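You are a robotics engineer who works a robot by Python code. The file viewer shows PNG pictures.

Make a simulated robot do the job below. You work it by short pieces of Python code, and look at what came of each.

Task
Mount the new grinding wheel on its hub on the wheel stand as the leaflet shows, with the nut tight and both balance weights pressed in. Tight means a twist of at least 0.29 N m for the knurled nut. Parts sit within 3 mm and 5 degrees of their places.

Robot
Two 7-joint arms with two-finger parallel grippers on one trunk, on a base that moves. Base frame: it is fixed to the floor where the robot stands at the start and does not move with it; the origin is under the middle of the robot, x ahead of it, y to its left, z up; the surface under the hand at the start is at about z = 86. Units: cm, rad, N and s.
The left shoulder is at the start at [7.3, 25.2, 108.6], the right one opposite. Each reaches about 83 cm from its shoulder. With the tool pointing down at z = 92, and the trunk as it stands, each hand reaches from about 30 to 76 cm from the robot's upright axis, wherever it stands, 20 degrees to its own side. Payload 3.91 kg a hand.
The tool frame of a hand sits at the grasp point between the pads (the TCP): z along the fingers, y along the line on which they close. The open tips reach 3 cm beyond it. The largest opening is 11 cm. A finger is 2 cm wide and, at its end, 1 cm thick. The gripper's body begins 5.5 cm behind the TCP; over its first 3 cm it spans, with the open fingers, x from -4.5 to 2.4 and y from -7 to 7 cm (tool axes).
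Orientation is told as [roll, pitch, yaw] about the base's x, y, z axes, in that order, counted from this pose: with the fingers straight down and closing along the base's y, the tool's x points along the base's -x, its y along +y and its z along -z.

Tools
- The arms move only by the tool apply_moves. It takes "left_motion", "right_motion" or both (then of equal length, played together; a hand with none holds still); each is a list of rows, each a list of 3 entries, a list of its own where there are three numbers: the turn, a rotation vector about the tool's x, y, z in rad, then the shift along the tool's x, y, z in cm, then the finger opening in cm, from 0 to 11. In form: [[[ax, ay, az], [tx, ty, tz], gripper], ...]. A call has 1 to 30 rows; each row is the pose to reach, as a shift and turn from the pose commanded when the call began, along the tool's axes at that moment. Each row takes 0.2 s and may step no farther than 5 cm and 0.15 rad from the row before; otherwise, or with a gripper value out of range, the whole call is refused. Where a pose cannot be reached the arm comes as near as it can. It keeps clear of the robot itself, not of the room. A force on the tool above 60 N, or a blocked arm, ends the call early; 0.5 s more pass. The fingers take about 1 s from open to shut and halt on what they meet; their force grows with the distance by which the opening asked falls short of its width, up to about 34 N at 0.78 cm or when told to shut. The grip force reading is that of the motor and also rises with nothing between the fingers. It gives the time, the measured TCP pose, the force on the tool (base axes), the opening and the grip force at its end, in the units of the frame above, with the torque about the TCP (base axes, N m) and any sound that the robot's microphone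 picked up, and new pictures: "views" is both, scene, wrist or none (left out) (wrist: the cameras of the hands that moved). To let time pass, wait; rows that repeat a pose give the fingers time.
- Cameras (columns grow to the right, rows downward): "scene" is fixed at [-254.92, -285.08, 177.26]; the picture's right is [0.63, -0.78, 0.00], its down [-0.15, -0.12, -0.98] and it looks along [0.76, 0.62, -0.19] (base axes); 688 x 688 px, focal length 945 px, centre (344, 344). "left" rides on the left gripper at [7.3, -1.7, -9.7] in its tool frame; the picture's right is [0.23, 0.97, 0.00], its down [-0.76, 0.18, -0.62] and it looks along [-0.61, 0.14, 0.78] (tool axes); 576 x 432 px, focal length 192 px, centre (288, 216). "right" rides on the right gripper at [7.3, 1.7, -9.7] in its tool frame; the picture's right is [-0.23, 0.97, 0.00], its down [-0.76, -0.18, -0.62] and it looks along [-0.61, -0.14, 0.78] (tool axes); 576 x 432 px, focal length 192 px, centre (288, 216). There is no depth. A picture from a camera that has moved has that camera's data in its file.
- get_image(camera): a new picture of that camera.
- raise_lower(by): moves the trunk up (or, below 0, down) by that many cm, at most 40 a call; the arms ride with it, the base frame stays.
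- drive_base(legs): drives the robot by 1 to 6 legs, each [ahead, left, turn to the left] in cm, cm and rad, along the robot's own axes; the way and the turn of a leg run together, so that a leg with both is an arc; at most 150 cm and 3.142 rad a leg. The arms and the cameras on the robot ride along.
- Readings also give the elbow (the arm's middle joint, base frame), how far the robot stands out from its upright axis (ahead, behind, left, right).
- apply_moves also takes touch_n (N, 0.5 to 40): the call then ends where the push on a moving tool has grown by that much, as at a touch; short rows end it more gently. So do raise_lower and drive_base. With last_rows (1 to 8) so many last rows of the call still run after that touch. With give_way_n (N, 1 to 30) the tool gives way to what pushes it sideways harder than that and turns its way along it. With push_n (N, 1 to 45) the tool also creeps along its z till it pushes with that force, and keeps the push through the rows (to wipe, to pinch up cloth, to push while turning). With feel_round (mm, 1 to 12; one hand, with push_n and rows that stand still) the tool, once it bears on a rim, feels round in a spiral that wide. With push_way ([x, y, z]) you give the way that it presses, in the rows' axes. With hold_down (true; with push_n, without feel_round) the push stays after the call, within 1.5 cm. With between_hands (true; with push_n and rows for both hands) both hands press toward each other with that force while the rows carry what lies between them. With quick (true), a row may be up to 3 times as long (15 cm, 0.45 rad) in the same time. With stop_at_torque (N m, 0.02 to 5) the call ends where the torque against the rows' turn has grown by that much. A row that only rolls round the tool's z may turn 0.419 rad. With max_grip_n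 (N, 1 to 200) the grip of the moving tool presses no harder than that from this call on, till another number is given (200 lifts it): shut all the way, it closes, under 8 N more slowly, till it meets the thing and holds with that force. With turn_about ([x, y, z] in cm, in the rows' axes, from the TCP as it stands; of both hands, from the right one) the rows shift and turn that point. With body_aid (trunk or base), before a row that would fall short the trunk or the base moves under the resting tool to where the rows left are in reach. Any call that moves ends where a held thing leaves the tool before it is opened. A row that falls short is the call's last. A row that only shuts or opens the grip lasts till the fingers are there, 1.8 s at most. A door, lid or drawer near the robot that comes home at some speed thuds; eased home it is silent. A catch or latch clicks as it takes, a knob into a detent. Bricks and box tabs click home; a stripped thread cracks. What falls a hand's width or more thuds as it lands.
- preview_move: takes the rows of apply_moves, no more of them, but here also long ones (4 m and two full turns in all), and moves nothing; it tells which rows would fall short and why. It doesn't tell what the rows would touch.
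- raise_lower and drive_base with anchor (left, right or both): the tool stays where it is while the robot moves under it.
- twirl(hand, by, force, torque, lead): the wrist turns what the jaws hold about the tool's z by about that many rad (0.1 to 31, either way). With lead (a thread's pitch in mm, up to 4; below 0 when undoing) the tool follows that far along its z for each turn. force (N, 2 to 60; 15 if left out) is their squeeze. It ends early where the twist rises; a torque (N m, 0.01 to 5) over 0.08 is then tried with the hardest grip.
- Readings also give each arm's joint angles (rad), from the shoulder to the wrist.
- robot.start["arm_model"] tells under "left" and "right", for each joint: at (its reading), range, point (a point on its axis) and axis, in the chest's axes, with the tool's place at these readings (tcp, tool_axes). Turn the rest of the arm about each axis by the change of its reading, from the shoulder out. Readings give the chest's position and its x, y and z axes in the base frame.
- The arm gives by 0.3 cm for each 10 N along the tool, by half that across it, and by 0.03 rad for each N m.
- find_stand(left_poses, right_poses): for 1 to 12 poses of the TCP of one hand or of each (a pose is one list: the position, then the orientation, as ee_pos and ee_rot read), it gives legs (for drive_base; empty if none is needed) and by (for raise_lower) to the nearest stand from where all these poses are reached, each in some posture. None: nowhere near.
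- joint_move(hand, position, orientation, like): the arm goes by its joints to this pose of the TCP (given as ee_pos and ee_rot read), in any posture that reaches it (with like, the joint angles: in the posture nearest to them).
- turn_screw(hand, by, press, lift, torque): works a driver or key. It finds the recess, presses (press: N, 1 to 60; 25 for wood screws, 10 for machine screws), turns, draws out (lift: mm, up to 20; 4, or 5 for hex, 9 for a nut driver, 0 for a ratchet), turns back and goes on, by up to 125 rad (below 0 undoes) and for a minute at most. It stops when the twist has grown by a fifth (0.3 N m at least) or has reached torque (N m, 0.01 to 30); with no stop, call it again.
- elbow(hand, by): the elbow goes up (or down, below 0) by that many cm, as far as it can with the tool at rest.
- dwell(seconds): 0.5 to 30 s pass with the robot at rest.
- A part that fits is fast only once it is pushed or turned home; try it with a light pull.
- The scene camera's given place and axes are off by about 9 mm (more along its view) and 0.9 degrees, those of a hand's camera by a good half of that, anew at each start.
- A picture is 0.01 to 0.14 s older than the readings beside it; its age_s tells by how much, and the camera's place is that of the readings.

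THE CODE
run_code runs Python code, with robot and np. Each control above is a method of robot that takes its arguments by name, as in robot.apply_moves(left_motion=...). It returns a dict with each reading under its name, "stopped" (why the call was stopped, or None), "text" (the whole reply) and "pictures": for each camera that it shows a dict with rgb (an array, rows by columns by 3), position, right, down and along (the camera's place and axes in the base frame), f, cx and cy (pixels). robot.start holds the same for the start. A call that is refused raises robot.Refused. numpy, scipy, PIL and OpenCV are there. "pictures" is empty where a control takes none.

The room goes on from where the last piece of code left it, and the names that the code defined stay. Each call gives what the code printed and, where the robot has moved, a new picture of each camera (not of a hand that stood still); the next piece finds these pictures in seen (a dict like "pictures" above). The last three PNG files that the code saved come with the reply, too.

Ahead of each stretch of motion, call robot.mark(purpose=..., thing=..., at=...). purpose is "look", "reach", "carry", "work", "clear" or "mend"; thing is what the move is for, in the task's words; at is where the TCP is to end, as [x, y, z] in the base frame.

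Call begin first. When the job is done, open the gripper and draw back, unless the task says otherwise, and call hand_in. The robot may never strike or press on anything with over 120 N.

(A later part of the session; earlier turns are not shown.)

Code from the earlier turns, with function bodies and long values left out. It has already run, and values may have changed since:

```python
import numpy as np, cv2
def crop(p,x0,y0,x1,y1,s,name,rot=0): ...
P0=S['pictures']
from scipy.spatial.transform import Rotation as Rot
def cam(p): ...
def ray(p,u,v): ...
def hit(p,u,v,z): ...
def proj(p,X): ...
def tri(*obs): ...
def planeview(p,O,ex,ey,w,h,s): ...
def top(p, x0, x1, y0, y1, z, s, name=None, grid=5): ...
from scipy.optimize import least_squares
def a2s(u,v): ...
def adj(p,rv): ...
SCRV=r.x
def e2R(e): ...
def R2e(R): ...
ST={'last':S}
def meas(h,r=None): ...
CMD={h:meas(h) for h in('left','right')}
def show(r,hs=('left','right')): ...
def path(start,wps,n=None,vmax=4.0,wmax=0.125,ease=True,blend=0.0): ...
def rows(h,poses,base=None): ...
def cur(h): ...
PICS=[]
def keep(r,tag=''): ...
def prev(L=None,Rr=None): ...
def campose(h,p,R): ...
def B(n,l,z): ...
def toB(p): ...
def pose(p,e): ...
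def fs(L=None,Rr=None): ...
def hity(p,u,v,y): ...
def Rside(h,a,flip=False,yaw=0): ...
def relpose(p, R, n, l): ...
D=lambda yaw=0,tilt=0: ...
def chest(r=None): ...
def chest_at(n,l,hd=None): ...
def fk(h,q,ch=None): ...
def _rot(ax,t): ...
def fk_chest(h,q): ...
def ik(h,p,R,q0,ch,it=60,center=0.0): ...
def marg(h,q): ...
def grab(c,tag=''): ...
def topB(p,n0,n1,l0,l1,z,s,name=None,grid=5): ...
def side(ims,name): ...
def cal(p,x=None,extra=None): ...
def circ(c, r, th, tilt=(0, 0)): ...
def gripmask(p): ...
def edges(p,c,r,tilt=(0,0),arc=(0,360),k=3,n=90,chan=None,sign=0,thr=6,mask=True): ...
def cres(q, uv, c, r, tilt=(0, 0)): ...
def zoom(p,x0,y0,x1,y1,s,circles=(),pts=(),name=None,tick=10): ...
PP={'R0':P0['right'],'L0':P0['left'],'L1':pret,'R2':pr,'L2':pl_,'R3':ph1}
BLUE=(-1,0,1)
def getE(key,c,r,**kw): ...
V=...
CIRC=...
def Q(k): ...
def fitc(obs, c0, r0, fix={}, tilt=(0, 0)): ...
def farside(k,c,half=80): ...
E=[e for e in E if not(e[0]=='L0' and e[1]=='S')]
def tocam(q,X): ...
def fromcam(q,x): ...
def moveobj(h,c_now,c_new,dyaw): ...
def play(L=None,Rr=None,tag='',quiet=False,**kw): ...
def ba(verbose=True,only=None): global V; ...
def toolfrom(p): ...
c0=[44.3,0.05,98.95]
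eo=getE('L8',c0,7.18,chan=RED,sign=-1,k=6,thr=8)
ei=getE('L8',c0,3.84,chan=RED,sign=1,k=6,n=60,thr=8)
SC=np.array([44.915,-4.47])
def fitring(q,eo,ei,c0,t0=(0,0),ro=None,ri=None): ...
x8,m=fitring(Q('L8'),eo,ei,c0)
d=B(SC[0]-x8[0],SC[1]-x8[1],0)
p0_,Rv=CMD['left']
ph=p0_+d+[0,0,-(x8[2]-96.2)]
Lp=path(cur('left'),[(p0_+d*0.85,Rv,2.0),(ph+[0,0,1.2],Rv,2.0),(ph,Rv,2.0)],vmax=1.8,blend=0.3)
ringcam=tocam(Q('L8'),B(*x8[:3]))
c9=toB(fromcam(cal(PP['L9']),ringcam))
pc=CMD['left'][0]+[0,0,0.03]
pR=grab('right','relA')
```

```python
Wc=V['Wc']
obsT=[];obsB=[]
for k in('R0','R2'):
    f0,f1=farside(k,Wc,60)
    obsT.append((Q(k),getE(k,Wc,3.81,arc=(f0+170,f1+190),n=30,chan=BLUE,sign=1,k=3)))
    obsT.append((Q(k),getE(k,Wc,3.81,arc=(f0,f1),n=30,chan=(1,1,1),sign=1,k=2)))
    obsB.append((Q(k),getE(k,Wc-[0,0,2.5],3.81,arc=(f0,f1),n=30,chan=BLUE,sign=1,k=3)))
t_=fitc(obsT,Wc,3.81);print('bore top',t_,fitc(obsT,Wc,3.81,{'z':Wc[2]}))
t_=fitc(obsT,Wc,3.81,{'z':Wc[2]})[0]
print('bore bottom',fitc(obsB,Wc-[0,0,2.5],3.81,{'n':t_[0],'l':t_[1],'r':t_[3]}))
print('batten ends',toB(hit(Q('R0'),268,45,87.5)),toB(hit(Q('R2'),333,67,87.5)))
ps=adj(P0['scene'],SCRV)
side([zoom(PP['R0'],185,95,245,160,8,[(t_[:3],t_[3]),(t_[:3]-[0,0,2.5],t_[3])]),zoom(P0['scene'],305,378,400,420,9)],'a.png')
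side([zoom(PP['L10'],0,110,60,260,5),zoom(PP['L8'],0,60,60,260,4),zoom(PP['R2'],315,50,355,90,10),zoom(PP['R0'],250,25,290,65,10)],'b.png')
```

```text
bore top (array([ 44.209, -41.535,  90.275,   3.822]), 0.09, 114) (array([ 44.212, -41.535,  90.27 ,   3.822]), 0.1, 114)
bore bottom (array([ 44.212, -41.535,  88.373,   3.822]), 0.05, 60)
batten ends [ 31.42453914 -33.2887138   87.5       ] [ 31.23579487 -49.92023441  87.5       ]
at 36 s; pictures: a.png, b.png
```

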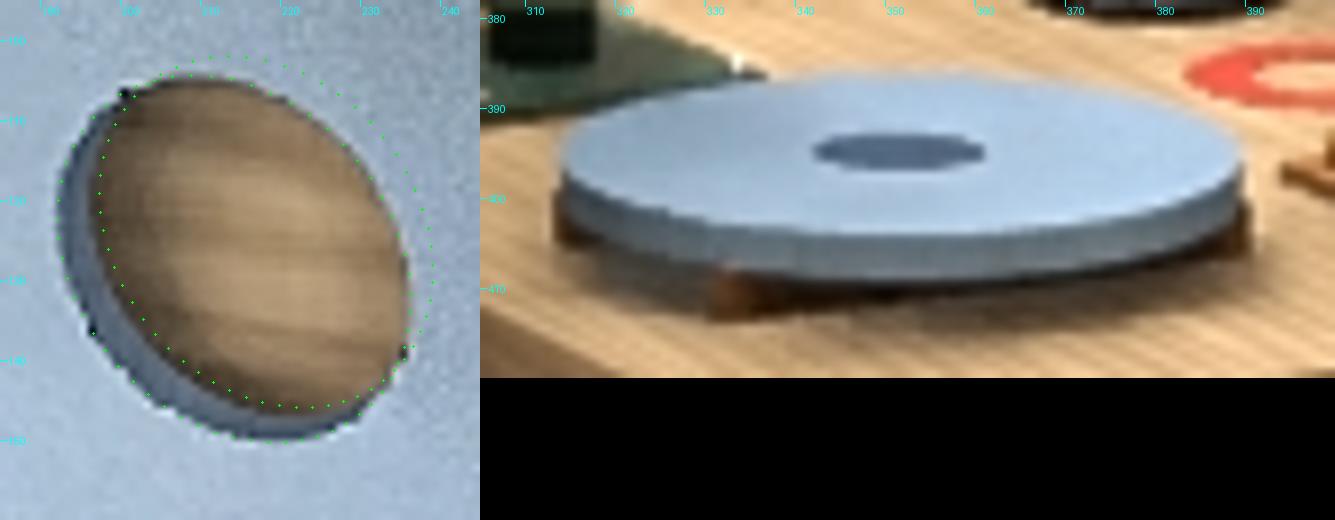

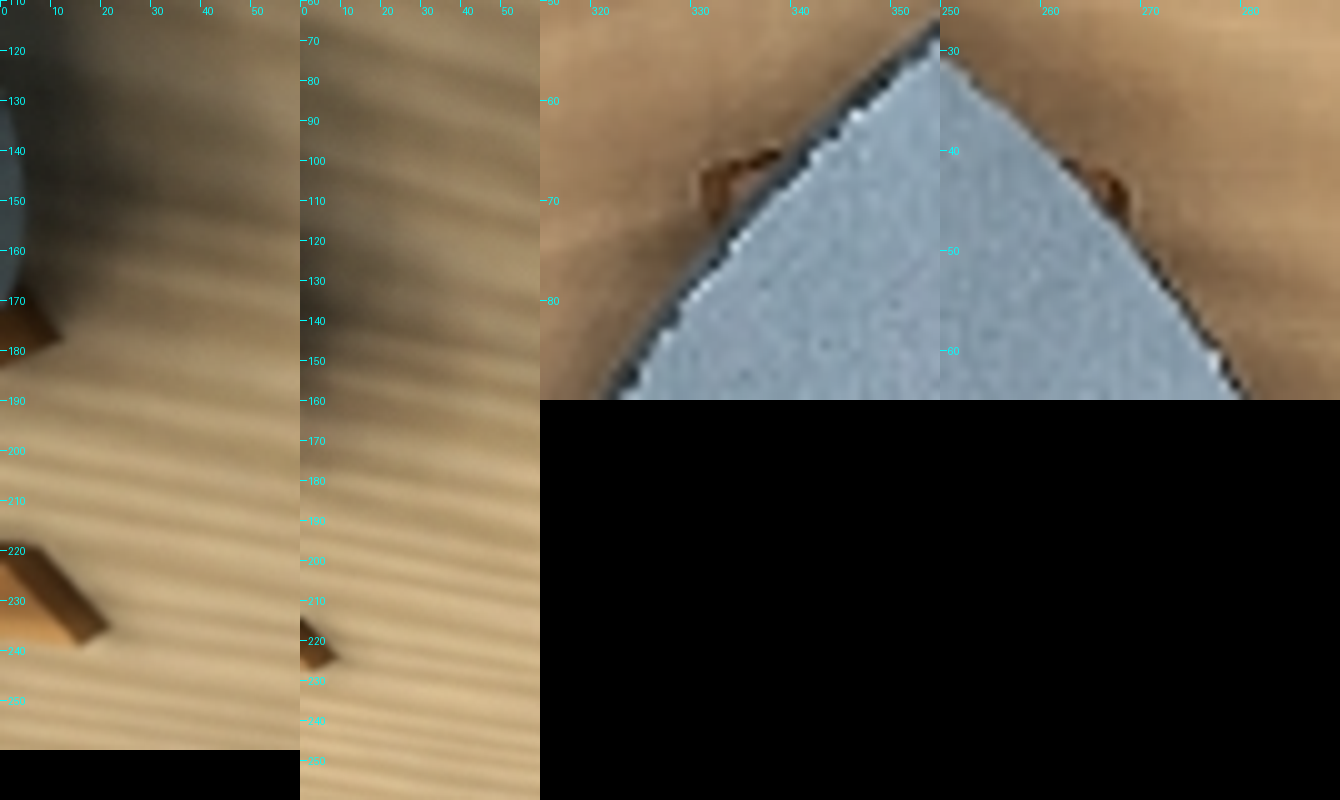

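```python
AW=np.radians(30);WC=np.array([44.21,-41.53]);WZ=88.38
def wgrip(h,c,zb,phi,d=2.8,out=0.0,a=None):
    a=a or AW;R=Rside(h,a,0,-phi);z=R[:,2];inw=np.array([z[0],z[1],0]);inw/=np.linalg.norm(inw)
    w=d*np.sin(a)+2*np.cos(a);u=inw*np.sin(a)+np.array([0,0,np.cos(a)])
    tipU=B(c[0],c[1],zb+2)-inw*(15-d);p=tipU-u*w/2-3*z-inw*out
    return p,R,w
def segd(P,a,b):
    t=np.clip((P-a)@(b-a)/((b-a)@(b-a)),0,1);return np.linalg.norm(P-(a+t[:,None]*(b-a)),axis=1).min()
th=np.linspace(0,2*np.pi,48)
HUBP=np.vstack([circ([*SC,98.1],1.5,th),circ([*SC,96],3.8,th),circ([*SC,92.9],7.2,th),circ([*SC,87.2],10,th)])
def boxd(P,p,R,lo,hi):
    q=(P-p)@R;return np.linalg.norm(np.maximum(np.maximum(np.array(lo)-q,q-np.array(hi)),0),axis=1).min()
def clear(h,q,ch,P=HUBP):
    p,R,J=fk(h,q,ch);el,wr=J[3][0],J[5][0]
    return dict(fore=round(segd(P,el,wr)-5,1),wrist=round(segd(P,wr,p-12*R[:,2])-5,1),body=round(boxd(P,p,R,[-4.5,-7,-13],[3,7,-5.5]),1),cam=round(boxd(P,p,R,[3,-5,-14],[10,5,-7]),1))
ch=chest();qq={h:np.array(ST['last'][h+'_joint angles']) for h in CMD}
for ph_ in(25,32,38):
    for h in('left','right'):
        for out in(0,4):
            p,R,w=wgrip(h,WC,WZ,np.radians(ph_),out=out);q,ep,er,el=ik(h,p,R,qq[h],ch,150,0.5)
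            print(ph_,h,out,'%.1f %.2f m%.2f j%d'%(ep,er,*marg(h,q)),q.round(1),toB(el).round(0),toB(p).round(1),{k:float(v) for k,v in clear(h,q,ch).items()})
for ph_ in(10,0,-10,-20):
    for h in('left','right'):
        for zb in(101,92.9):
            p,R,w=wgrip(h,SC,zb,np.radians(ph_));q,ep,er,el=ik(h,p,R,qq[h],ch,150,0.5)
            print(ph_,h,zb,'%.1f %.2f m%.2f j%d'%(ep,er,*marg(h,q)),q.round(1),toB(el).round(0))
```

```text
25 left 0 0.0 0.00 m0.72 j2 [ 1.7  0.3 -1.3  1.7  1.9 -1.   0.7] [47. 16. 96.] [ 50.8 -27.4  90.5] {'fore': 0.7, 'wrist': 5.1, 'body': 4.2, 'cam': 0.0}
25 left 4 0.0 0.00 m0.81 j2 [ 1.7  0.4 -1.3  1.7  2.  -1.   0.6] [46. 19. 96.] [ 52.5 -23.8  90.5] {'fore': 2.1, 'wrist': 4.1, 'body': 3.0, 'cam': 0.0}
25 right 0 0.0 0.00 m0.25 j4 [ 2.1  2.2 -1.9  2.3  2.4 -1.   0.1] [  1. -71. 107.] [ 37.6 -55.7  90.5] {'fore': 54.0, 'wrist': 47.6, 'body': 43.9, 'cam': 44.7}
25 right 4 0.0 0.00 m0.34 j2 [ 2.2  2.2 -1.9  2.2  2.5 -1.1  0. ] [ -1. -70. 107.] [ 35.9 -59.3  90.5] {'fore': 57.9, 'wrist': 51.4, 'body': 47.6, 'cam': 48.6}
32 left 0 0.0 0.00 m0.63 j2 [ 1.7  0.2 -1.3  1.5  2.  -1.1  0.5] [48. 13. 96.] [ 52.5 -28.3  90.5] {'fore': 0.9, 'wrist': 8.1, 'body': 6.9, 'cam': 2.1}
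32 left 4 0.0 0.00 m0.70 j2 [ 1.7  0.3 -1.3  1.5  2.1 -1.2  0.4] [47. 15. 97.] [ 54.6 -24.9  90.5] {'fore': 2.5, 'wrist': 7.5, 'body': 6.3, 'cam': 1.8}
32 right 0 0.0 0.00 m0.15 j4 [ 2.   2.3 -1.9  2.4  2.5 -0.8  0.1] [ -2. -70. 110.] [ 36.  -54.7  90.5] {'fore': 53.1, 'wrist': 46.7, 'body': 43.0, 'cam': 43.2}
32 right 4 0.0 0.00 m0.23 j2 [ 2.1  2.3 -1.9  2.3  2.5 -1.  -0. ] [ -4. -68. 109.] [ 33.8 -58.1  90.5] {'fore': 56.8, 'wrist': 50.4, 'body': 46.7, 'cam': 47.0}
38 left 0 0.0 0.00 m0.54 j2 [ 1.7  0.1 -1.3  1.3  2.1 -1.3  0.4] [48. 10. 97.] [ 53.8 -29.3  90.5] {'fore': 1.0, 'wrist': 10.6, 'body': 9.6, 'cam': 4.2}
38 left 4 0.0 0.00 m0.59 j2 [ 1.7  0.2 -1.3  1.3  2.1 -1.3  0.3] [48. 12. 98.] [ 56.3 -26.1  90.5] {'fore': 2.5, 'wrist': 10.4, 'body': 9.3, 'cam': 3.4}
38 right 0 0.0 0.00 m0.06 j4 [ 1.9  2.3 -1.9  2.5  2.5 -0.7  0.1] [ -4. -68. 112.] [ 34.6 -53.8  90.5] {'fore': 52.0, 'wrist': 45.8, 'body': 42.1, 'cam': 41.8}
38 right 4 0.0 0.00 m0.13 j2 [ 2.   2.4 -1.9  2.4  2.5 -0.9 -0. ] [ -6. -66. 111.] [ 32.2 -57.   90.5] {'fore': 55.7, 'wrist': 49.4, 'body': 45.7, 'cam': 45.6}
10 left 101 0.0 0.00 m0.34 j5 [ 1.3  1.4 -0.6  2.   2.5 -1.3  0.4] [ 24.  41. 106.]
10 left 92.9 0.0 0.00 m0.37 j5 [ 1.4  1.5 -1.   2.   2.5 -1.2  0.2] [ 23.  41. 106.]
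10 right 101 3.3 0.07 m0.00 j4 [ 1.9  0.9 -1.2  2.5  1.3 -0.8  2. ] [ 40. -66. 106.]
10 right 92.9 3.2 0.07 m0.00 j4 [ 1.6  0.9 -1.3  2.5  1.1 -0.8  1.9] [ 38. -66.  99.]
0 left 101 0.0 0.00 m0.30 j4 [ 2.3  1.6 -1.7  2.2  2.6 -1.1  0.4] [ 18.  42. 109.]
0 left 92.9 0.0 0.00 m0.30 j4 [ 1.8  1.6 -1.5  2.2  2.5 -1.   0.2] [ 18.  42. 109.]
0 right 101 0.0 0.00 m0.11 j4 [ 1.9  0.9 -1.2  2.4  1.7 -0.8  1.5] [ 40. -66. 106.]
0 right 92.9 0.0 0.00 m0.11 j4 [ 1.7  0.9 -1.3  2.4  1.5 -0.7  1.4] [ 38. -66. 101.]
-10 left 101 0.0 0.00 m0.13 j4 [ 2.5  1.8 -1.7  2.4  2.5 -1.   0.6] [ 13.  41. 107.]
-10 left 92.9 0.0 0.00 m0.14 j4 [ 2.   1.8 -1.7  2.4  2.4 -0.8  0.3] [ 12.  41. 109.]
-10 right 101 0.0 0.00 m0.30 j4 [ 1.9  0.8 -1.2  2.2  2.  -0.9  1.1] [ 41. -64. 104.]
-10 right 92.9 0.0 0.00 m0.31 j4 [ 1.7  0.8 -1.2  2.2  1.9 -0.8  1. ] [ 40. -65. 100.]
-20 left 101 1.6 0.04 m0.00 j4 [ 2.2  2.  -1.5  2.5  2.4 -0.9  0.7] [  7.  40. 108.]
-20 left 92.9 1.5 0.03 m0.00 j4 [ 2.   2.  -1.7  2.5  2.3 -0.7  0.4] [  7.  40. 110.]
-20 right 101 0.0 0.00 m0.52 j4 [ 1.9  0.7 -1.2  2.   2.2 -1.   0.8] [ 44. -62. 104.]
-20 right 92.9 0.0 0.00 m0.52 j4 [ 1.7  0.7 -1.2  2.   2.1 -1.   0.7] [ 42. -62. 100.]
at 36 s; pictures: none, as the robot has not moved
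```

```python
WZ=88.45;PH0=np.radians(35);PH1=np.radians(-5)
def slerp(Ra,Rb,f): return Ra@Rot.from_rotvec(Rot.from_matrix(Ra.T@Rb).as_rotvec()*f).as_matrix()
G={h:wgrip(h,WC,WZ,PH0) for h in CMD};print(G['left'][2])
pre={h:G[h][0]-4.5*G[h][1][:,2] for h in CMD}
l0=cur('left');r0=cur('right')
Lw=[(l0[0]+B(0.6,0.3,5),l0[1],4.6),(B(55,-11,105),slerp(l0[1],G['left'][1],.55),5.2),(pre['left']+B(1.2,1.2,5),G['left'][1],5.2),(pre['left'],G['left'][1],5.2)]
Rw=[(B(39,-49,102),slerp(r0[1],G['right'][1],.55),6),(pre['right']+B(0,0,4),slerp(r0[1],G['right'][1],.95),5.2),(pre['right'],G['right'][1],5.2)]
Rp=path(r0,Rw,wmax=0.135,blend=1.0);Lp=path(l0,Lw,n=len(Rp),blend=0.7);print(len(Rp))
WP=np.vstack([circ([*WC,90.45],r_,th) for r_ in(15,13,11,9,7,5)])
def steps(h,ps):
    s=[cur(h)]+ps;return max(np.linalg.norm(a_[0]-b_[0]) for a_,b_ in zip(s,s[1:])).round(2),max(Rot.from_matrix(a_[1].T@b_[1]).magnitude() for a_,b_ in zip(s,s[1:])).round(3)
for h,ps in(('left',Lp),('right',Rp)):
    q=qq[h].copy();print(h,steps(h,ps))
    for p,R,g in ps:
        q,ep,er,el=ik(h,p,R,q,ch,30,0.0)
        fd=lambda P:round(boxd(P,p,R,[-1,-g/2-1.5,-5.5],[1,g/2+1.5,3]),1)
        print('  ',toB(p).round(0),'%.1f m%.2f j%d'%(ep,*marg(h,q)),toB(el).round(0),[float(v) for v in clear(h,q,ch).values()],fd(HUBP),'| wheel',[float(v) for v in clear(h,q,ch,WP).values()],fd(WP))
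def carry(h,n=None):
    out=[]
    key=[(WC,WZ,PH0),(WC+[0.3,0.5],WZ+7,PH0),(WC+[1.5,5],WZ+12.6,PH0-0.08),(SC+[1.2,-8],101.2,PH1+0.12),(SC,100.2,PH1)]
    return [(*wgrip(h,c,z,f)[:2],2.0) for c,z,f in key]
r=prev(L=Lp[2::3]+[Lp[-1]]+carry('left')+[(*wgrip('left',SC,92.9,PH1)[:2],2)],Rr=Rp[2::3]+[Rp[-1]]+carry('right')+[(*wgrip('right',SC,92.9,PH1)[:2],2)])
r=prev(L=Lp,Rr=Rp)
```

```text
3.132050807568877
19
Traceback (most recent call last):
  File "code40", line 14, in <module>
    q=qq[h].copy();print(h,steps(h,ps))
                           ~~~~~^^^^^^
  File "code40", line 12, in steps
    s=[cur(h)]+ps;return max(np.linalg.norm(a_[0]-b_[0]) for a_,b_ in zip(s,s[1:])).round(2),max(Rot.from_matrix(a_[1].T@b_[1]).magnitude() for a_,b_ in zip(s,s[1:])).round(3)
                                                                                             ^^^^^^^^^^^^^^^^^^^^^^^^^^^^^^^^^^^^^^^^^^^^^^^^^^^^^^^^^^^^^^^^^^^^^^^^^^^^^^^
AttributeError: 'float' object has no attribute 'round'
at 36 s; pictures: none, as the robot has not moved
```

```python
def steps(h,ps):
    s=[cur(h)]+ps;return round(float(max(np.linalg.norm(a_[0]-b_[0]) for a_,b_ in zip(s,s[1:]))),2),round(float(max(Rot.from_matrix(a_[1].T@b_[1]).magnitude() for a_,b_ in zip(s,s[1:]))),3)
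def report(h,ps):
    q=np.array(ST['last'][h+'_joint angles']);print(h,steps(h,ps))
    for p,R,g in ps:
        q,ep,er,el=ik(h,p,R,q,ch,30,0.0)
        fd=lambda P:round(boxd(P,p,R,[-1,-g/2-1.5,-5.5],[1,g/2+1.5,3]),1)
        print('  ',toB(p).round(0),'%.1f m%.2f j%d'%(ep,*marg(h,q)),toB(el).round(0),[float(v) for v in clear(h,q,ch).values()],fd(HUBP),'| wheel',[float(v) for v in clear(h,q,ch,WP).values()],fd(WP))
report('left',Lp);report('right',Rp)
def carry(h,n=None):
    key=[(WC,WZ,PH0),(WC+[0.3,0.5],WZ+7,PH0),(WC+[1.5,5],WZ+12.6,PH0-0.08),(SC+[1.2,-8],101.2,PH1+0.12),(SC,100.2,PH1)]
    return [(*wgrip(h,c,z,f)[:2],2.0) for c,z,f in key]
r=prev(L=Lp[2::3]+[Lp[-1]]+carry('left')+[(*wgrip('left',SC,92.9,PH1)[:2],2)],Rr=Rp[2::3]+[Rp[-1]]+carry('right')+[(*wgrip('right',SC,92.9,PH1)[:2],2)])
r=prev(L=Lp,Rr=Rp)
```

```text
left (2.47, 0.087)
   [ 45.   1. 100.] 0.0 m0.18 j4 [ 41.  31. 114.] [16.6, 9.7, 7.6, 9.3] 0.5 | wheel [35.0, 30.3, 25.8, 28.3] 25.0
   [ 45.   1. 102.] 0.0 m0.22 j4 [ 41.  31. 115.] [18.6, 11.8, 9.7, 11.3] 1.3 | wheel [36.6, 31.6, 27.1, 29.6] 25.6
   [ 46.   0. 104.] 0.0 m0.27 j6 [ 41.  31. 116.] [20.0, 13.2, 11.3, 12.9] 2.8 | wheel [37.6, 32.4, 27.8, 30.3] 25.4
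   [ 47.  -1. 104.] 0.0 m0.31 j6 [ 42.  30. 115.] [20.2, 13.5, 11.9, 13.4] 3.4 | wheel [37.8, 32.2, 27.8, 30.3] 24.2
   [ 49.  -3. 104.] 0.0 m0.35 j6 [ 42.  29. 114.] [20.2, 13.6, 11.9, 13.4] 3.6 | wheel [37.7, 31.8, 27.5, 30.0] 22.9
   [ 50.  -4. 104.] 0.0 m0.39 j6 [ 43.  29. 114.] [20.0, 13.7, 11.8, 13.3] 4.0 | wheel [37.5, 31.3, 27.3, 29.7] 21.8
   [ 51.  -6. 105.] 0.0 m0.43 j6 [ 44.  28. 113.] [19.8, 14.0, 11.7, 12.9] 4.8 | wheel [37.3, 30.8, 27.2, 29.5] 20.7
   [ 52.  -8. 105.] 0.0 m0.46 j6 [ 45.  27. 112.] [19.5, 14.3, 11.6, 12.5] 5.4 | wheel [37.0, 30.3, 27.1, 29.3] 19.9
   [ 54.  -9. 105.] 0.0 m0.49 j6 [ 46.  26. 111.] [19.2, 14.8, 11.7, 12.0] 6.4 | wheel [36.6, 29.9, 27.0, 29.1] 19.3
   [ 55. -11. 105.] 0.0 m0.52 j6 [ 46.  24. 110.] [18.4, 15.0, 11.6, 11.2] 7.5 | wheel [35.8, 28.9, 26.7, 28.6] 18.4
   [ 55. -13. 104.] 0.0 m0.56 j6 [ 47.  23. 109.] [17.1, 14.7, 10.9, 9.8] 7.7 | wheel [34.3, 27.3, 25.5, 27.4] 17.0
   [ 56. -15. 103.] 0.0 m0.60 j6 [ 48.  22. 107.] [15.4, 14.1, 10.1, 8.1] 8.0 | wheel [32.3, 25.3, 23.6, 25.5] 15.2
   [ 56. -17. 102.] 0.0 m0.63 j6 [ 48.  20. 106.] [13.6, 13.6, 9.4, 6.9] 9.0 | wheel [30.2, 23.2, 21.6, 23.4] 13.1
   [ 56. -20. 100.] 0.0 m0.66 j6 [ 48.  18. 104.] [11.6, 13.3, 9.0, 6.4] 10.5 | wheel [28.0, 21.0, 19.5, 21.2] 11.0
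   [ 56. -22.  99.] 0.0 m0.67 j6 [ 49.  16. 102.] [9.7, 12.8, 9.4, 6.1] 11.9 | wheel [25.9, 18.9, 17.3, 19.0] 8.8
   [ 56. -24.  98.] 0.0 m0.68 j2 [ 49.  15. 101.] [7.4, 12.2, 10.2, 5.3] 12.7 | wheel [23.6, 16.7, 15.0, 16.6] 6.5
   [ 56. -25.  96.] 0.0 m0.65 j2 [49. 14. 99.] [5.6, 11.2, 9.5, 4.2] 12.4 | wheel [21.4, 14.5, 12.9, 14.5] 4.4
   [ 56. -25.  94.] 0.0 m0.64 j2 [48. 14. 98.] [4.2, 10.2, 8.6, 3.7] 11.6 | wheel [19.8, 12.8, 11.3, 13.0] 2.8
   [ 55. -26.  93.] 0.0 m0.64 j2 [48. 13. 98.] [3.6, 9.7, 8.3, 3.5] 11.3 | wheel [19.1, 12.1, 10.6, 12.2] 2.1
right (3.04, 0.129)
   [ 46. -22. 103.] 0.0 m0.33 j4 [ 47. -56. 113.] [26.2, 20.1, 17.2, 22.2] 11.6 | wheel [17.6, 19.2, 17.1, 17.0] 10.1
   [ 45. -25. 103.] 0.0 m0.26 j4 [ 45. -60. 112.] [28.3, 22.1, 19.1, 23.9] 13.5 | wheel [16.9, 18.9, 16.5, 16.1] 9.1
   [ 44. -28. 103.] 0.0 m0.19 j4 [ 43. -63. 111.] [30.7, 24.2, 21.4, 26.1] 15.8 | wheel [16.8, 18.6, 15.8, 15.3] 8.6
   [ 44. -31. 103.] 0.0 m0.13 j4 [ 39. -67. 110.] [33.0, 26.6, 23.6, 28.5] 18.1 | wheel [17.3, 18.2, 15.0, 14.5] 8.3
   [ 43. -34. 103.] 0.0 m0.09 j4 [ 35. -70. 110.] [35.5, 29.2, 25.9, 30.8] 20.5 | wheel [18.0, 17.9, 14.3, 13.4] 7.9
   [ 42. -37. 102.] 0.0 m0.06 j4 [ 30. -73. 109.] [38.3, 31.9, 28.3, 33.3] 22.9 | wheel [18.9, 17.5, 13.5, 12.5] 7.7
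   [ 41. -40. 102.] 0.0 m0.05 j4 [ 25. -75. 109.] [41.1, 34.8, 30.9, 35.7] 25.4 | wheel [19.9, 16.9, 12.7, 11.8] 8.5
   [ 41. -43. 102.] 0.0 m0.05 j4 [ 19. -75. 110.] [44.1, 37.8, 33.7, 38.3] 28.0 | wheel [20.7, 16.4, 12.0, 11.1] 7.3
   [ 40. -46. 102.] 0.0 m0.07 j4 [ 14. -75. 111.] [47.1, 40.7, 36.6, 40.9] 30.5 | wheel [21.1, 15.9, 11.3, 11.2] 6.8
   [ 39. -48. 102.] 0.0 m0.10 j4 [ 10. -75. 112.] [49.7, 43.3, 39.2, 43.0] 32.7 | wheel [21.0, 15.3, 10.5, 11.7] 6.3
   [ 38. -50. 101.] 0.0 m0.11 j4 [  7. -74. 113.] [51.6, 44.9, 41.2, 44.4] 34.3 | wheel [20.6, 14.6, 10.2, 12.0] 5.7
   [ 37. -51. 101.] 0.0 m0.11 j4 [  4. -73. 113.] [52.7, 46.0, 42.7, 45.2] 35.4 | wheel [20.2, 14.0, 9.9, 11.9] 5.0
   [ 37. -52. 100.] 0.0 m0.11 j4 [  2. -71. 113.] [53.8, 47.1, 44.1, 46.0] 36.5 | wheel [20.0, 13.6, 10.0, 12.0] 4.2
   [ 36. -54.  99.] 0.0 m0.12 j4 [ -0. -70. 114.] [54.9, 48.2, 45.0, 46.9] 37.5 | wheel [20.0, 13.4, 10.3, 12.2] 3.4
   [ 35. -55.  98.] 0.0 m0.13 j4 [ -2. -69. 114.] [55.9, 49.2, 45.9, 47.7] 38.6 | wheel [20.2, 13.5, 10.9, 12.8] 3.0
   [ 34. -56.  98.] 0.0 m0.14 j4 [ -4. -68. 114.] [56.9, 50.3, 46.9, 48.1] 39.8 | wheel [20.7, 13.8, 11.7, 13.6] 3.3
   [ 33. -57.  96.] 0.0 m0.15 j4 [ -5. -67. 114.] [57.3, 50.7, 47.3, 47.9] 40.5 | wheel [20.4, 13.5, 11.8, 13.5] 3.3
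   [ 33. -57.  94.] 0.0 m0.16 j4 [ -5. -67. 114.] [57.1, 50.6, 47.2, 47.4] 40.6 | wheel [19.8, 12.8, 11.3, 12.9] 2.8
   [ 33. -57.  93.] 0.0 m0.17 j4 [ -5. -67. 114.] [56.7, 50.3, 46.7, 46.8] 40.4 | wheel [19.1, 12.1, 10.6, 12.2] 2.1
right hand would fall short: row 11, 12, 13 (row 11: joint 4 at its end (1 is at the shoulder); short by 22.3 cm and 0.489 rad; another posture of the arm reaches the last pose; with body_aid the robot looks for a place from which the rows are in reach)
every row is in reach
at 36 s; pictures: scene
```

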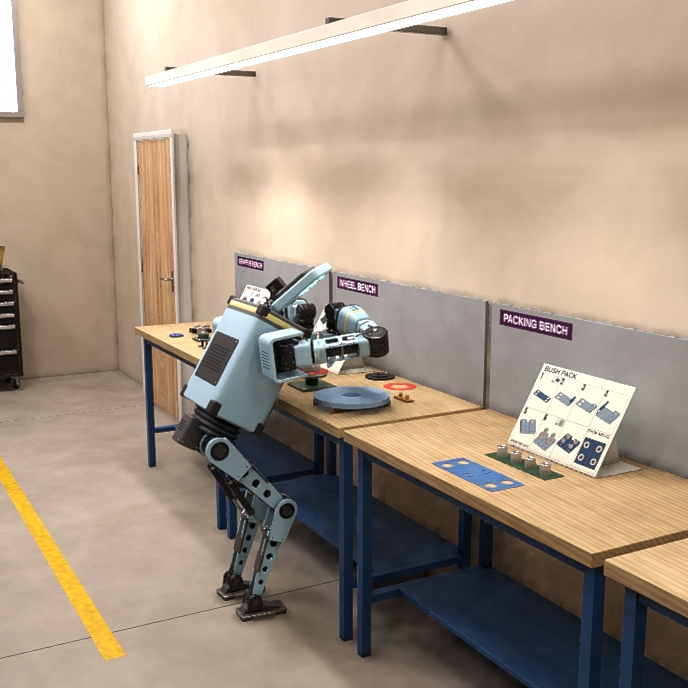

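```python
from scipy.interpolate import PchipInterpolator
KEY=np.array([[*WC,WZ,PH0],[WC[0]+0.6,WC[1],WZ+3,PH0-.01],[WC[0]+3.5,WC[1]+0.5,WZ+8.5,PH0-.12],[WC[0]+6.5,WC[1]+4.5,101.2,np.radians(14)],[WC[0]+7,WC[1]+15,101.4,np.radians(1)],[SC[0]+4,SC[1]-9,101.4,PH1],[*SC,100.2,PH1]])
def carrypath(KEY,n):
    d=np.linalg.norm(np.diff(KEY*[1,1,1,22],axis=0),axis=1);s=np.r_[0,np.cumsum(d)];f=PchipInterpolator(s,KEY)
    w=np.minimum(1,np.minimum(np.arange(1,n+1)/4,np.arange(n,0,-1)/4));return f(np.cumsum(w)/w.sum()*s[-1])
CP=carrypath(KEY,22)
CW={h:[(*wgrip(h,k[:2],k[2],k[3])[:2],2.0) for k in CP] for h in CMD}
for h,ps in(('left',Lp),('right',Rp)):
    q=np.array(ST['last'][h+'_joint angles']);print(h)
    for p,R,g in ps: q,*_=ik(h,p,R,q,ch,30,0.0)
    for p,R,g in CW[h]:
        q,ep,er,el=ik(h,p,R,q,ch,30,0.0)
        print('  ',toB(p).round(0),'%.1f m%.2f j%d'%(ep,*marg(h,q)),q.round(1),toB(el).round(0),[float(v) for v in clear(h,q,ch).values()],round(boxd(HUBP,p,R,[-1,-3.1,-5.5],[1,3.1,3]),1))
r=prev(L=Lp[2::3]+[Lp[-1]]+[(*G['left'][:2],2)]+CW['left'][1:]+[(*wgrip('left',SC,92.9,PH1)[:2],2)],Rr=Rp[2::3]+[Rp[-1]]+[(*G['right'][:2],2)]+CW['right'][1:]+[(*wgrip('right',SC,92.9,PH1)[:2],2)])
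```

```text
left
   [ 53. -29.  91.] 0.0 m0.59 j2 [ 1.7  0.2 -1.3  1.4  2.1 -1.2  0.4] [48. 12. 97.] [1.4, 9.7, 8.5, 3.7] 12.4
   [ 53. -29.  93.] 0.0 m0.59 j2 [ 1.7  0.2 -1.2  1.4  2.1 -1.2  0.5] [48. 12. 98.] [2.3, 10.3, 9.1, 4.1] 12.9
   [ 54. -29.  95.] 0.0 m0.59 j2 [ 1.8  0.2 -1.2  1.5  2.1 -1.2  0.5] [49. 12. 99.] [3.6, 11.2, 10.0, 5.0] 13.9
   [ 55. -28.  97.] 0.0 m0.61 j2 [ 1.8  0.2 -1.2  1.5  2.1 -1.2  0.6] [ 49.  13. 100.] [5.2, 12.2, 11.0, 6.1] 14.8
   [ 55. -27.  99.] 0.0 m0.65 j2 [ 1.8  0.2 -1.2  1.5  2.1 -1.2  0.6] [ 49.  14. 101.] [6.7, 12.9, 11.0, 7.1] 14.9
   [ 55. -26. 101.] 0.0 m0.71 j2 [ 1.8  0.3 -1.2  1.6  2.1 -1.1  0.7] [ 49.  16. 102.] [8.3, 13.2, 10.6, 7.8] 14.7
   [ 55. -24. 103.] 0.0 m0.79 j2 [ 1.9  0.4 -1.2  1.7  2.  -1.1  0.9] [ 48.  18. 103.] [9.9, 12.9, 9.8, 7.6] 14.1
   [ 54. -22. 103.] 0.0 m0.69 j4 [ 1.9  0.5 -1.2  1.8  2.  -1.   1. ] [ 47.  21. 103.] [10.9, 11.9, 8.8, 6.8] 13.0
   [ 54. -20. 103.] 0.0 m0.59 j4 [ 1.9  0.6 -1.2  1.9  2.  -0.9  1. ] [ 46.  24. 104.] [11.3, 10.3, 7.3, 5.7] 11.5
   [ 53. -17. 103.] 0.0 m0.49 j4 [ 1.9  0.7 -1.2  2.   1.9 -0.9  1.1] [ 44.  27. 104.] [11.8, 8.9, 5.4, 4.8] 9.6
   [ 52. -14. 104.] 0.0 m0.41 j4 [ 1.9  0.8 -1.2  2.1  1.9 -0.9  1.1] [ 42.  30. 104.] [12.4, 8.1, 4.1, 4.6] 7.9
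   [ 52. -11. 104.] 0.0 m0.35 j4 [ 1.8  0.9 -1.1  2.2  2.  -0.9  1.1] [ 40.  32. 104.] [13.2, 8.0, 3.4, 4.6] 6.3
   [ 51.  -9. 104.] 0.0 m0.30 j4 [ 1.8  1.  -1.1  2.2  2.  -0.9  1.1] [ 38.  34. 104.] [14.2, 8.4, 4.1, 5.4] 4.8
   [ 50.  -6. 104.] 0.0 m0.25 j4 [ 1.8  1.1 -1.1  2.3  2.  -0.9  1.1] [ 35.  36. 105.] [15.6, 9.3, 5.2, 7.1] 3.5
   [ 49.  -3. 104.] 0.0 m0.22 j4 [ 1.8  1.2 -1.   2.3  2.1 -0.9  1. ] [ 32.  38. 105.] [17.1, 10.6, 7.0, 8.8] 2.3
   [ 48.  -1. 104.] 0.0 m0.19 j4 [ 1.7  1.3 -1.   2.3  2.2 -0.9  0.9] [ 28.  40. 106.] [18.8, 12.3, 8.7, 10.8] 2.6
   [ 48.   2. 104.] 0.0 m0.19 j4 [ 1.7  1.4 -1.   2.3  2.3 -0.9  0.8] [ 25.  41. 107.] [20.6, 14.0, 10.4, 12.5] 3.9
   [ 47.   5. 103.] 0.0 m0.20 j4 [ 1.6  1.5 -1.   2.3  2.4 -0.9  0.7] [ 22.  41. 108.] [22.2, 15.6, 12.4, 14.2] 5.4
   [ 46.   7. 103.] 0.0 m0.20 j4 [ 1.6  1.6 -1.   2.3  2.5 -0.9  0.6] [ 19.  42. 110.] [23.7, 17.0, 14.5, 16.1] 6.9
   [ 45.   9. 103.] 0.0 m0.21 j4 [ 1.6  1.7 -1.   2.3  2.6 -1.   0.5] [ 17.  42. 111.] [25.0, 18.1, 16.0, 17.6] 7.8
   [ 44.  10. 102.] 0.0 m0.21 j4 [ 1.6  1.7 -1.   2.3  2.6 -1.   0.4] [ 15.  42. 112.] [25.8, 18.9, 17.0, 18.6] 8.6
   [ 44.  11. 102.] 0.0 m0.21 j4 [ 1.6  1.8 -1.   2.3  2.6 -1.   0.3] [ 15.  42. 112.] [26.2, 19.3, 17.5, 19.2] 9.0
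right
   [ 35. -54.  91.] 0.0 m0.10 j4 [ 1.9  2.3 -1.8  2.4  2.6 -0.7 -0. ] [ -2. -69. 113.] [52.7, 46.4, 42.8, 42.7] 36.9
   [ 36. -54.  93.] 0.0 m0.09 j4 [ 1.8  2.3 -1.7  2.4  2.6 -0.8  0. ] [ -2. -69. 114.] [53.0, 46.7, 43.2, 43.1] 37.1
   [ 36. -54.  95.] 0.0 m0.10 j4 [ 1.8  2.3 -1.7  2.4  2.6 -0.8  0.1] [ -2. -69. 114.] [53.5, 47.1, 43.8, 43.7] 37.5
   [ 38. -55.  97.] 0.0 m0.14 j4 [ 1.8  2.2 -1.5  2.4  2.6 -0.8  0.1] [ -0. -70. 114.] [54.3, 47.7, 44.7, 44.6] 38.1
   [ 40. -55.  99.] 0.0 m0.20 j4 [ 1.8  2.1 -1.4  2.3  2.7 -0.9  0.2] [  2. -72. 114.] [54.9, 48.3, 45.6, 45.5] 38.6
   [ 43. -54. 101.] 0.0 m0.21 j5 [ 1.8  2.  -1.3  2.2  2.7 -1.   0.3] [  5. -73. 113.] [55.3, 48.7, 46.2, 46.2] 38.8
   [ 45. -54. 103.] 0.0 m0.22 j5 [ 1.8  1.9 -1.2  2.2  2.6 -1.1  0.3] [  9. -74. 112.] [55.2, 48.5, 46.1, 46.5] 38.6
   [ 47. -52. 103.] 0.0 m0.24 j5 [ 1.8  1.8 -1.2  2.1  2.6 -1.1  0.3] [ 13. -75. 111.] [54.5, 47.7, 45.3, 46.1] 37.7
   [ 48. -50. 103.] 0.0 m0.27 j5 [ 1.8  1.7 -1.2  2.1  2.6 -1.1  0.4] [ 16. -75. 111.] [53.1, 46.2, 43.9, 44.9] 36.2
   [ 49. -48. 103.] 0.0 m0.30 j5 [ 1.8  1.6 -1.2  2.1  2.6 -1.1  0.4] [ 19. -75. 110.] [51.2, 44.3, 42.0, 43.2] 34.2
   [ 50. -45. 104.] 0.0 m0.34 j5 [ 1.8  1.5 -1.1  2.1  2.5 -1.1  0.5] [ 22. -75. 109.] [49.0, 42.0, 39.8, 41.1] 31.9
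   [ 51. -43. 104.] 0.0 m0.38 j5 [ 1.8  1.4 -1.1  2.1  2.5 -1.1  0.5] [ 24. -75. 108.] [46.7, 39.8, 37.6, 38.9] 29.6
   [ 51. -40. 104.] 0.0 m0.42 j5 [ 1.8  1.4 -1.1  2.1  2.4 -1.1  0.6] [ 27. -74. 108.] [44.4, 37.5, 35.4, 36.8] 27.2
   [ 51. -37. 104.] 0.0 m0.41 j4 [ 1.8  1.3 -1.1  2.1  2.4 -1.1  0.6] [ 29. -73. 107.] [42.0, 35.0, 33.1, 34.6] 24.8
   [ 51. -34. 104.] 0.0 m0.39 j4 [ 1.9  1.2 -1.2  2.1  2.4 -1.   0.7] [ 31. -72. 107.] [39.5, 32.6, 30.8, 32.3] 22.4
   [ 51. -32. 104.] 0.0 m0.37 j4 [ 1.9  1.1 -1.2  2.1  2.3 -1.   0.7] [ 33. -71. 107.] [37.1, 30.1, 28.4, 29.9] 20.0
   [ 50. -29. 104.] 0.0 m0.34 j4 [ 1.9  1.1 -1.2  2.2  2.2 -0.9  0.8] [ 35. -70. 107.] [34.7, 27.7, 26.1, 27.6] 17.7
   [ 49. -26. 103.] 0.0 m0.30 j4 [ 1.9  1.  -1.2  2.2  2.2 -0.9  0.9] [ 36. -69. 107.] [32.3, 25.3, 23.7, 25.2] 15.3
   [ 48. -24. 103.] 0.0 m0.26 j4 [ 2.   1.  -1.3  2.3  2.1 -0.8  1. ] [ 38. -68. 107.] [29.8, 22.9, 21.2, 22.8] 12.7
   [ 47. -22. 103.] 0.0 m0.23 j4 [ 2.   0.9 -1.3  2.3  2.  -0.8  1.1] [ 39. -67. 107.] [28.0, 21.1, 19.3, 20.9] 10.9
   [ 47. -21. 102.] 0.0 m0.21 j4 [ 2.   0.9 -1.3  2.3  2.  -0.7  1.2] [ 40. -66. 107.] [26.8, 19.9, 18.1, 19.7] 9.6
   [ 46. -20. 102.] 0.0 m0.20 j4 [ 2.   0.9 -1.3  2.3  1.9 -0.7  1.2] [ 40. -66. 107.] [26.2, 19.3, 17.5, 19.1] 9.0
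every row is in reach
at 36 s; pictures: scene
```

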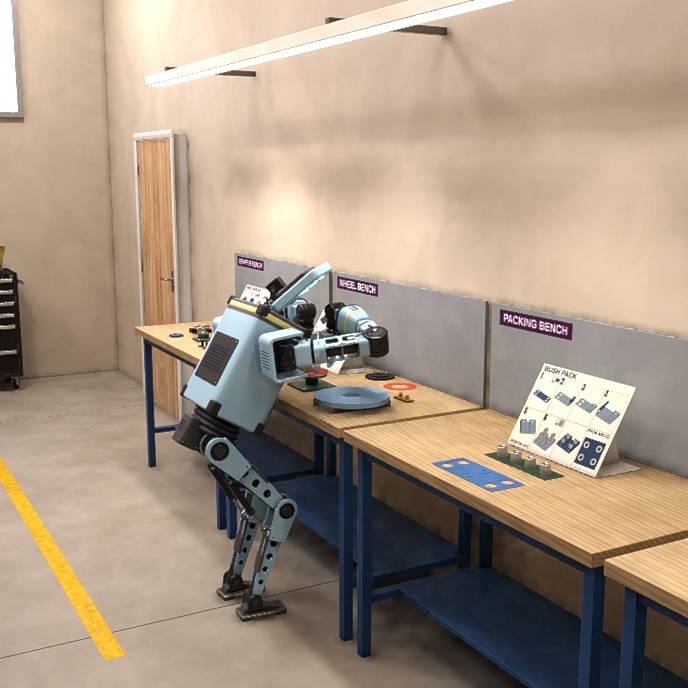

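```python
robot.mark(purpose='reach',thing='grinding wheel',at=G['left'][0].round(1).tolist())
r=play(L=Lp[:16],Rr=Rp[:16],views='wrist',tag='prewheel0',max_grip_n=200)
ch=chest()
for h in CMD:
    q=np.array(r[h+'_joint angles']);print(h,toB(np.array(r[h+'_elbow'])).round(1),clear(h,q,ch))
```

```text
t 40.4 stopped None
left [43.42, -43.35, 97.83] [-1.036, 0.01, -0.989] F [0.2, 0.0, -1.2] T [0.0, -0.01, 0.01] w 5.2 gf 0.1 q [1.812, 0.262, -1.178, 1.424, 2.157, -1.333, 0.475] elbow [50.59, -5.14, 100.68]
right [10.39, -64.98, 97.44] [0.992, -0.127, -0.786] F [-0.6, 0.3, 0.5] T [0.02, 0.03, 0.03] w 5.3 gf 0.0 q [1.876, 2.344, -1.536, 2.361, 2.615, -1.04, -0.051] elbow [-29.1, -61.47, 114.1]
left joints allow a turn about the tool's z of: [3.491, -2.967] | right joints allow a turn about the tool's z of: [3.316, -3.491] | trunk travel left (down, up): [-35.4, 16.0] | robot x, y, heading: [2.89, -19.46, -0.382]
   left bench meas [ 56.5  -23.93  97.83] cmd [ 56.35 -23.62  97.8 ]
   right bench meas [ 33.98 -56.36  97.44] cmd [ 33.95 -56.19  97.63]
left [ 48.8  14.2 100.7] {'fore': np.float64(7.2), 'wrist': np.float64(12.5), 'body': np.float64(10.6), 'cam': np.float64(5.6)}
right [ -4.  -67.9 114.1] {'fore': np.float64(57.0), 'wrist': np.float64(50.4), 'body': np.float64(47.0), 'cam': np.float64(48.2)}
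at 40 s; pictures: scene, right, left
```

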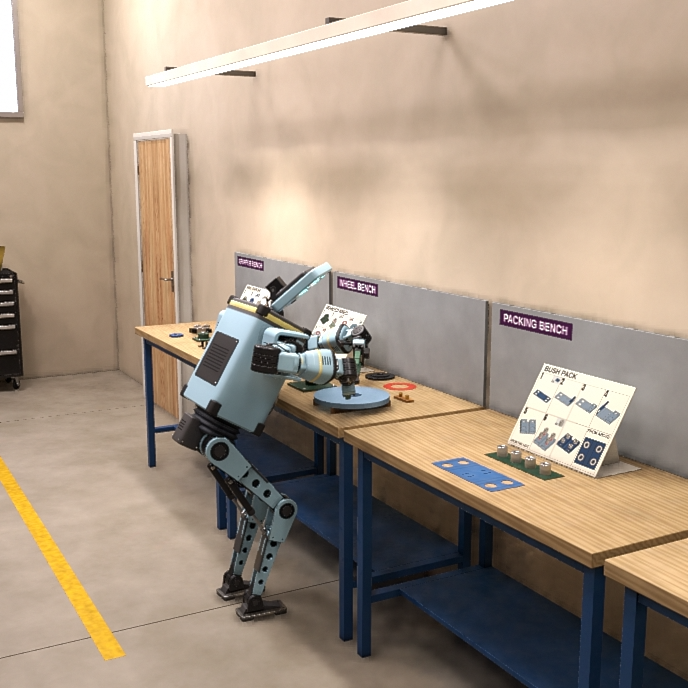

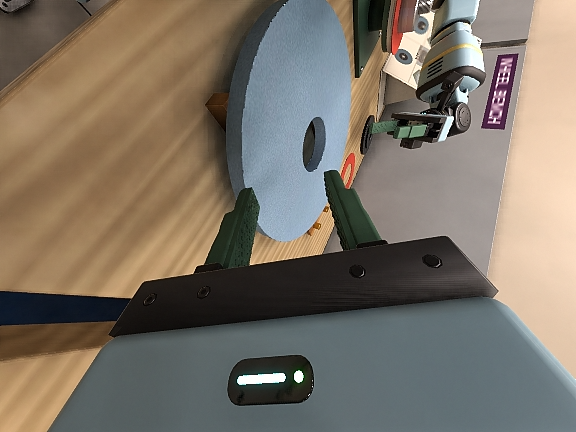

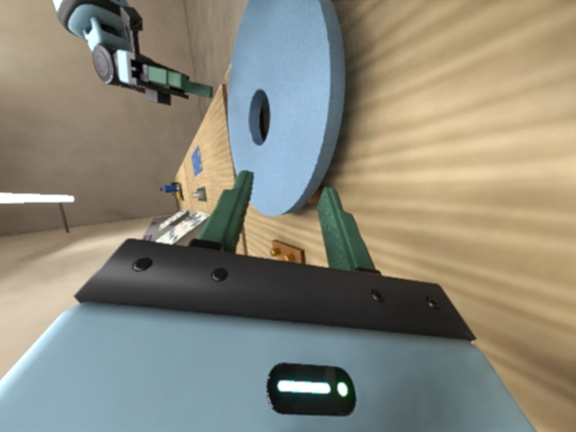

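```python
robot.mark(purpose='reach',thing='grinding wheel',at=G['left'][0].round(1).tolist())
PP['L11'],PP['R10']=[[p for p in PICS[-2:] if p['cam']==h][0] for h in('left','right')]
r=robot.elbow(hand='left',by=11);keep(r);show(r,['left']);ch=chest()
q=np.array(r['left_joint angles'])
for p,R,g in Lp[16:]+[(*G['left'][:2],4)]:
    q,ep,er,el=ik('left',p,R,q,ch,30,0.0);print(toB(el).round(0),marg('left',q),[float(v) for v in clear('left',q,ch).values()])
cs=[([*WC,90.4],15),([*WC,88.4],15),([*WC,90.4],3.81)]
side([zoom(PP['R10'],190,0,380,260,3.4,cs),zoom(PP['L11'],200,0,380,260,3.4,cs)],'a.png')
```

```text
t 41.7 stopped None
left [43.43, -43.33, 97.88] [-1.035, 0.01, -0.986] F [0.2, 0.1, -0.5] T [0.0, 0.02, 0.04] w 5.2 gf 0.1 q [2.19, 0.304, -1.745, 1.424, 2.709, -1.075, 0.155] elbow [51.76, -4.23, 111.66]
trunk travel left (down, up): [-35.4, 16.0] | robot x, y, heading: [2.89, -19.46, -0.382]
[ 50.  15. 110.] (np.float64(0.16), 5) [10.5, 11.2, 9.5, 4.2]
[ 50.  14. 109.] (np.float64(0.17), 5) [9.2, 10.2, 8.6, 3.7]
[ 50.  14. 109.] (np.float64(0.18), 5) [8.6, 9.7, 8.3, 3.5]
[ 50.  12. 107.] (np.float64(0.2), 5) [6.1, 9.5, 8.3, 3.5]
at 42 s; pictures: scene, a.png
```

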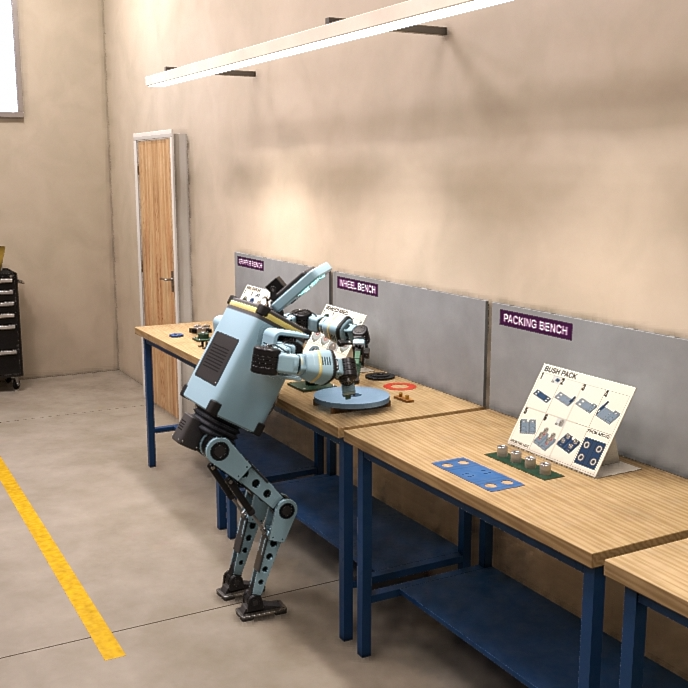

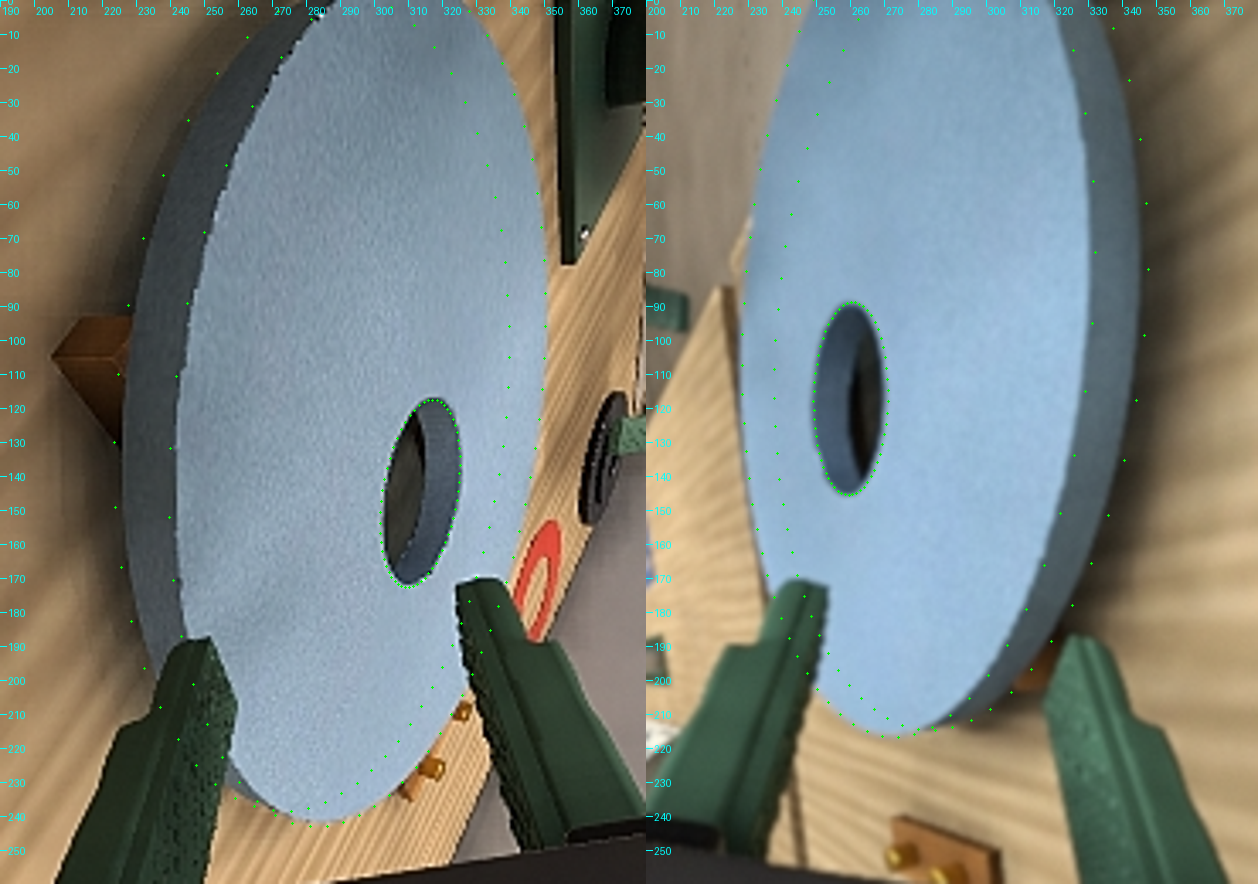

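```python
V['Wb']=[88.45];V['Wi']=[3.82]
CIRC['Wb']=lambda V:([V['Wc'][0],V['Wc'][1],V['Wb'][0]],V['Wr'][0],(0,0));CIRC['Wi']=lambda V:(V['Wc'],V['Wi'][0],(0,0))
for k in('R10','L11'):
    f0,f1=farside(k,Wc,55)
    E.append((k,'Wo',getE(k,[*WC,90.45],14.95,arc=(f0,f1),n=40,chan=BLUE,sign=-1,k=3)))
    E.append((k,'Wo',getE(k,[*WC,90.45],14.95,arc=(f0+195,f1+165),n=40,chan=(1,1,1),sign=-1,k=3)))
    E.append((k,'Wb',getE(k,[*WC,88.5],14.95,arc=(f0+195,f1+165),n=40,chan=BLUE,sign=-1,k=3,thr=3)))
    E.append((k,'Wi',getE(k,[*WC,90.4],3.82,n=40,chan=(1,1,1),sign=1,k=2)))
for (q_,e),k in zip(obsT,('R0','R0','R2','R2')):E.append((k,'Wi',e))
r=ba(only=['Wc','Wr','Wb','Wi','Bc','Sc','calleft','calright','tip'])
```

```text
Bc [ 78.585 -21.643  86.013] +- [0.058 0.047 0.062]
Wc [ 44.193 -41.485  90.435] +- [0.045 0.046 0.064]
Wr [14.944] +- [0.031]
tip [0.966 2.948] +- [0.021 0.049]
Sc [44.901 -4.47  91.79 ] +- [0.048 0.049 0.081]
Wb [88.477] +- [0.068]
Wi [3.799] +- [0.011]
calleft [ 0.0144 -0.0553  0.1415 -0.0029  0.0009 -0.0008] +- [0.034 0.05  0.061 0.002 0.001 0.001]
calright [-0.1989 -0.1324 -0.0878 -0.0015  0.0003 -0.002 ] +- [0.031 0.042 0.053 0.001 0.001 0.001]
{'L11Wi': 0.41, 'R0bNR': 0.43, 'R6pinL': 0.84, 'R0pinR': 0.43, 'R2blkNR': 0.49, 'tipR01-1': 0.43, 'tipR0-1-1': 0.5, 'tipR011': 0.82, 'tipR0-11': 0.68, 'tipL0-1-1': 0.42, 'tipL011': 0.44, 'tipL0-11': 0.9}
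at 42 s; pictures: none, as the robot has not moved
```

```python
WC=np.array([44.2,-41.49]);WZ=88.46
G={h:wgrip(h,WC,WZ,PH0) for h in CMD};pre={h:G[h][0]-3.2*G[h][1][:,2] for h in CMD}
P_={h:path(cur(h),[(pre[h]-1.0*G[h][1][:,2]+[0,0,.5],G[h][1],4.5),(pre[h],G[h][1],4.3)],n=5) for h in CMD}
robot.mark(purpose='reach',thing='grinding wheel',at=G['left'][0].round(1).tolist())
r=play(L=P_['left'],Rr=P_['right'],views='wrist',tag='prewheel')
PP['L12'],PP['R11']=[[p for p in PICS[-2:] if p['cam']==h][0] for h in('left','right')]
cs=[([*WC,90.44],14.95),([*WC,88.46],14.95),([*WC,90.44],3.81)]
side([zoom(PP['R11'],190,0,380,260,3.4,cs),zoom(PP['L12'],200,0,380,260,3.4,cs)],'a.png')
for h in CMD: print(h,'error in tool axes',(CMD[h][1].T@(meas(h)[0]-CMD[h][0])).round(2),clear(h,np.array(r[h+'_joint angles']),chest()))
```

```text
t 43.2 stopped None
left [40.8, -45.34, 92.17] [-1.049, -0.001, -0.997] F [-0.6, -0.4, 0.3] T [0.0, 0.0, -0.01] w 4.37 gf 0.0 q [1.977, 0.257, -1.602, 1.422, 2.47, -1.049, 0.227] elbow [51.32, -5.99, 104.52]
right [10.12, -65.02, 92.02] [1.051, 0.0, -0.991] F [1.1, 0.7, -0.3] T [0.0, -0.01, 0.01] w 4.27 gf 0.0 q [1.892, 2.363, -1.784, 2.367, 2.601, -0.864, -0.047] elbow [-29.23, -61.04, 112.88]
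left joints allow a turn about the tool's z of: [3.491, -2.967] | right joints allow a turn about the tool's z of: [3.316, -3.491] | trunk travel left (down, up): [-35.4, 16.0] | robot x, y, heading: [2.89, -19.46, -0.382]
   left bench meas [ 54.81 -26.75  92.17] cmd [ 54.73 -26.46  92.2 ]
   right bench meas [ 33.74 -56.49  92.02] cmd [ 33.67 -56.52  92.2 ]
left error in tool axes [-0.24 -0.07  0.18] {'fore': np.float64(6.6), 'wrist': np.float64(9.8), 'body': np.float64(8.5), 'cam': np.float64(3.7)}
right error in tool axes [-0.04 -0.13  0.15] {'fore': np.float64(55.5), 'wrist': np.float64(49.1), 'body': np.float64(45.5), 'cam': np.float64(45.6)}
at 43 s; pictures: scene, right, left, a.png
```

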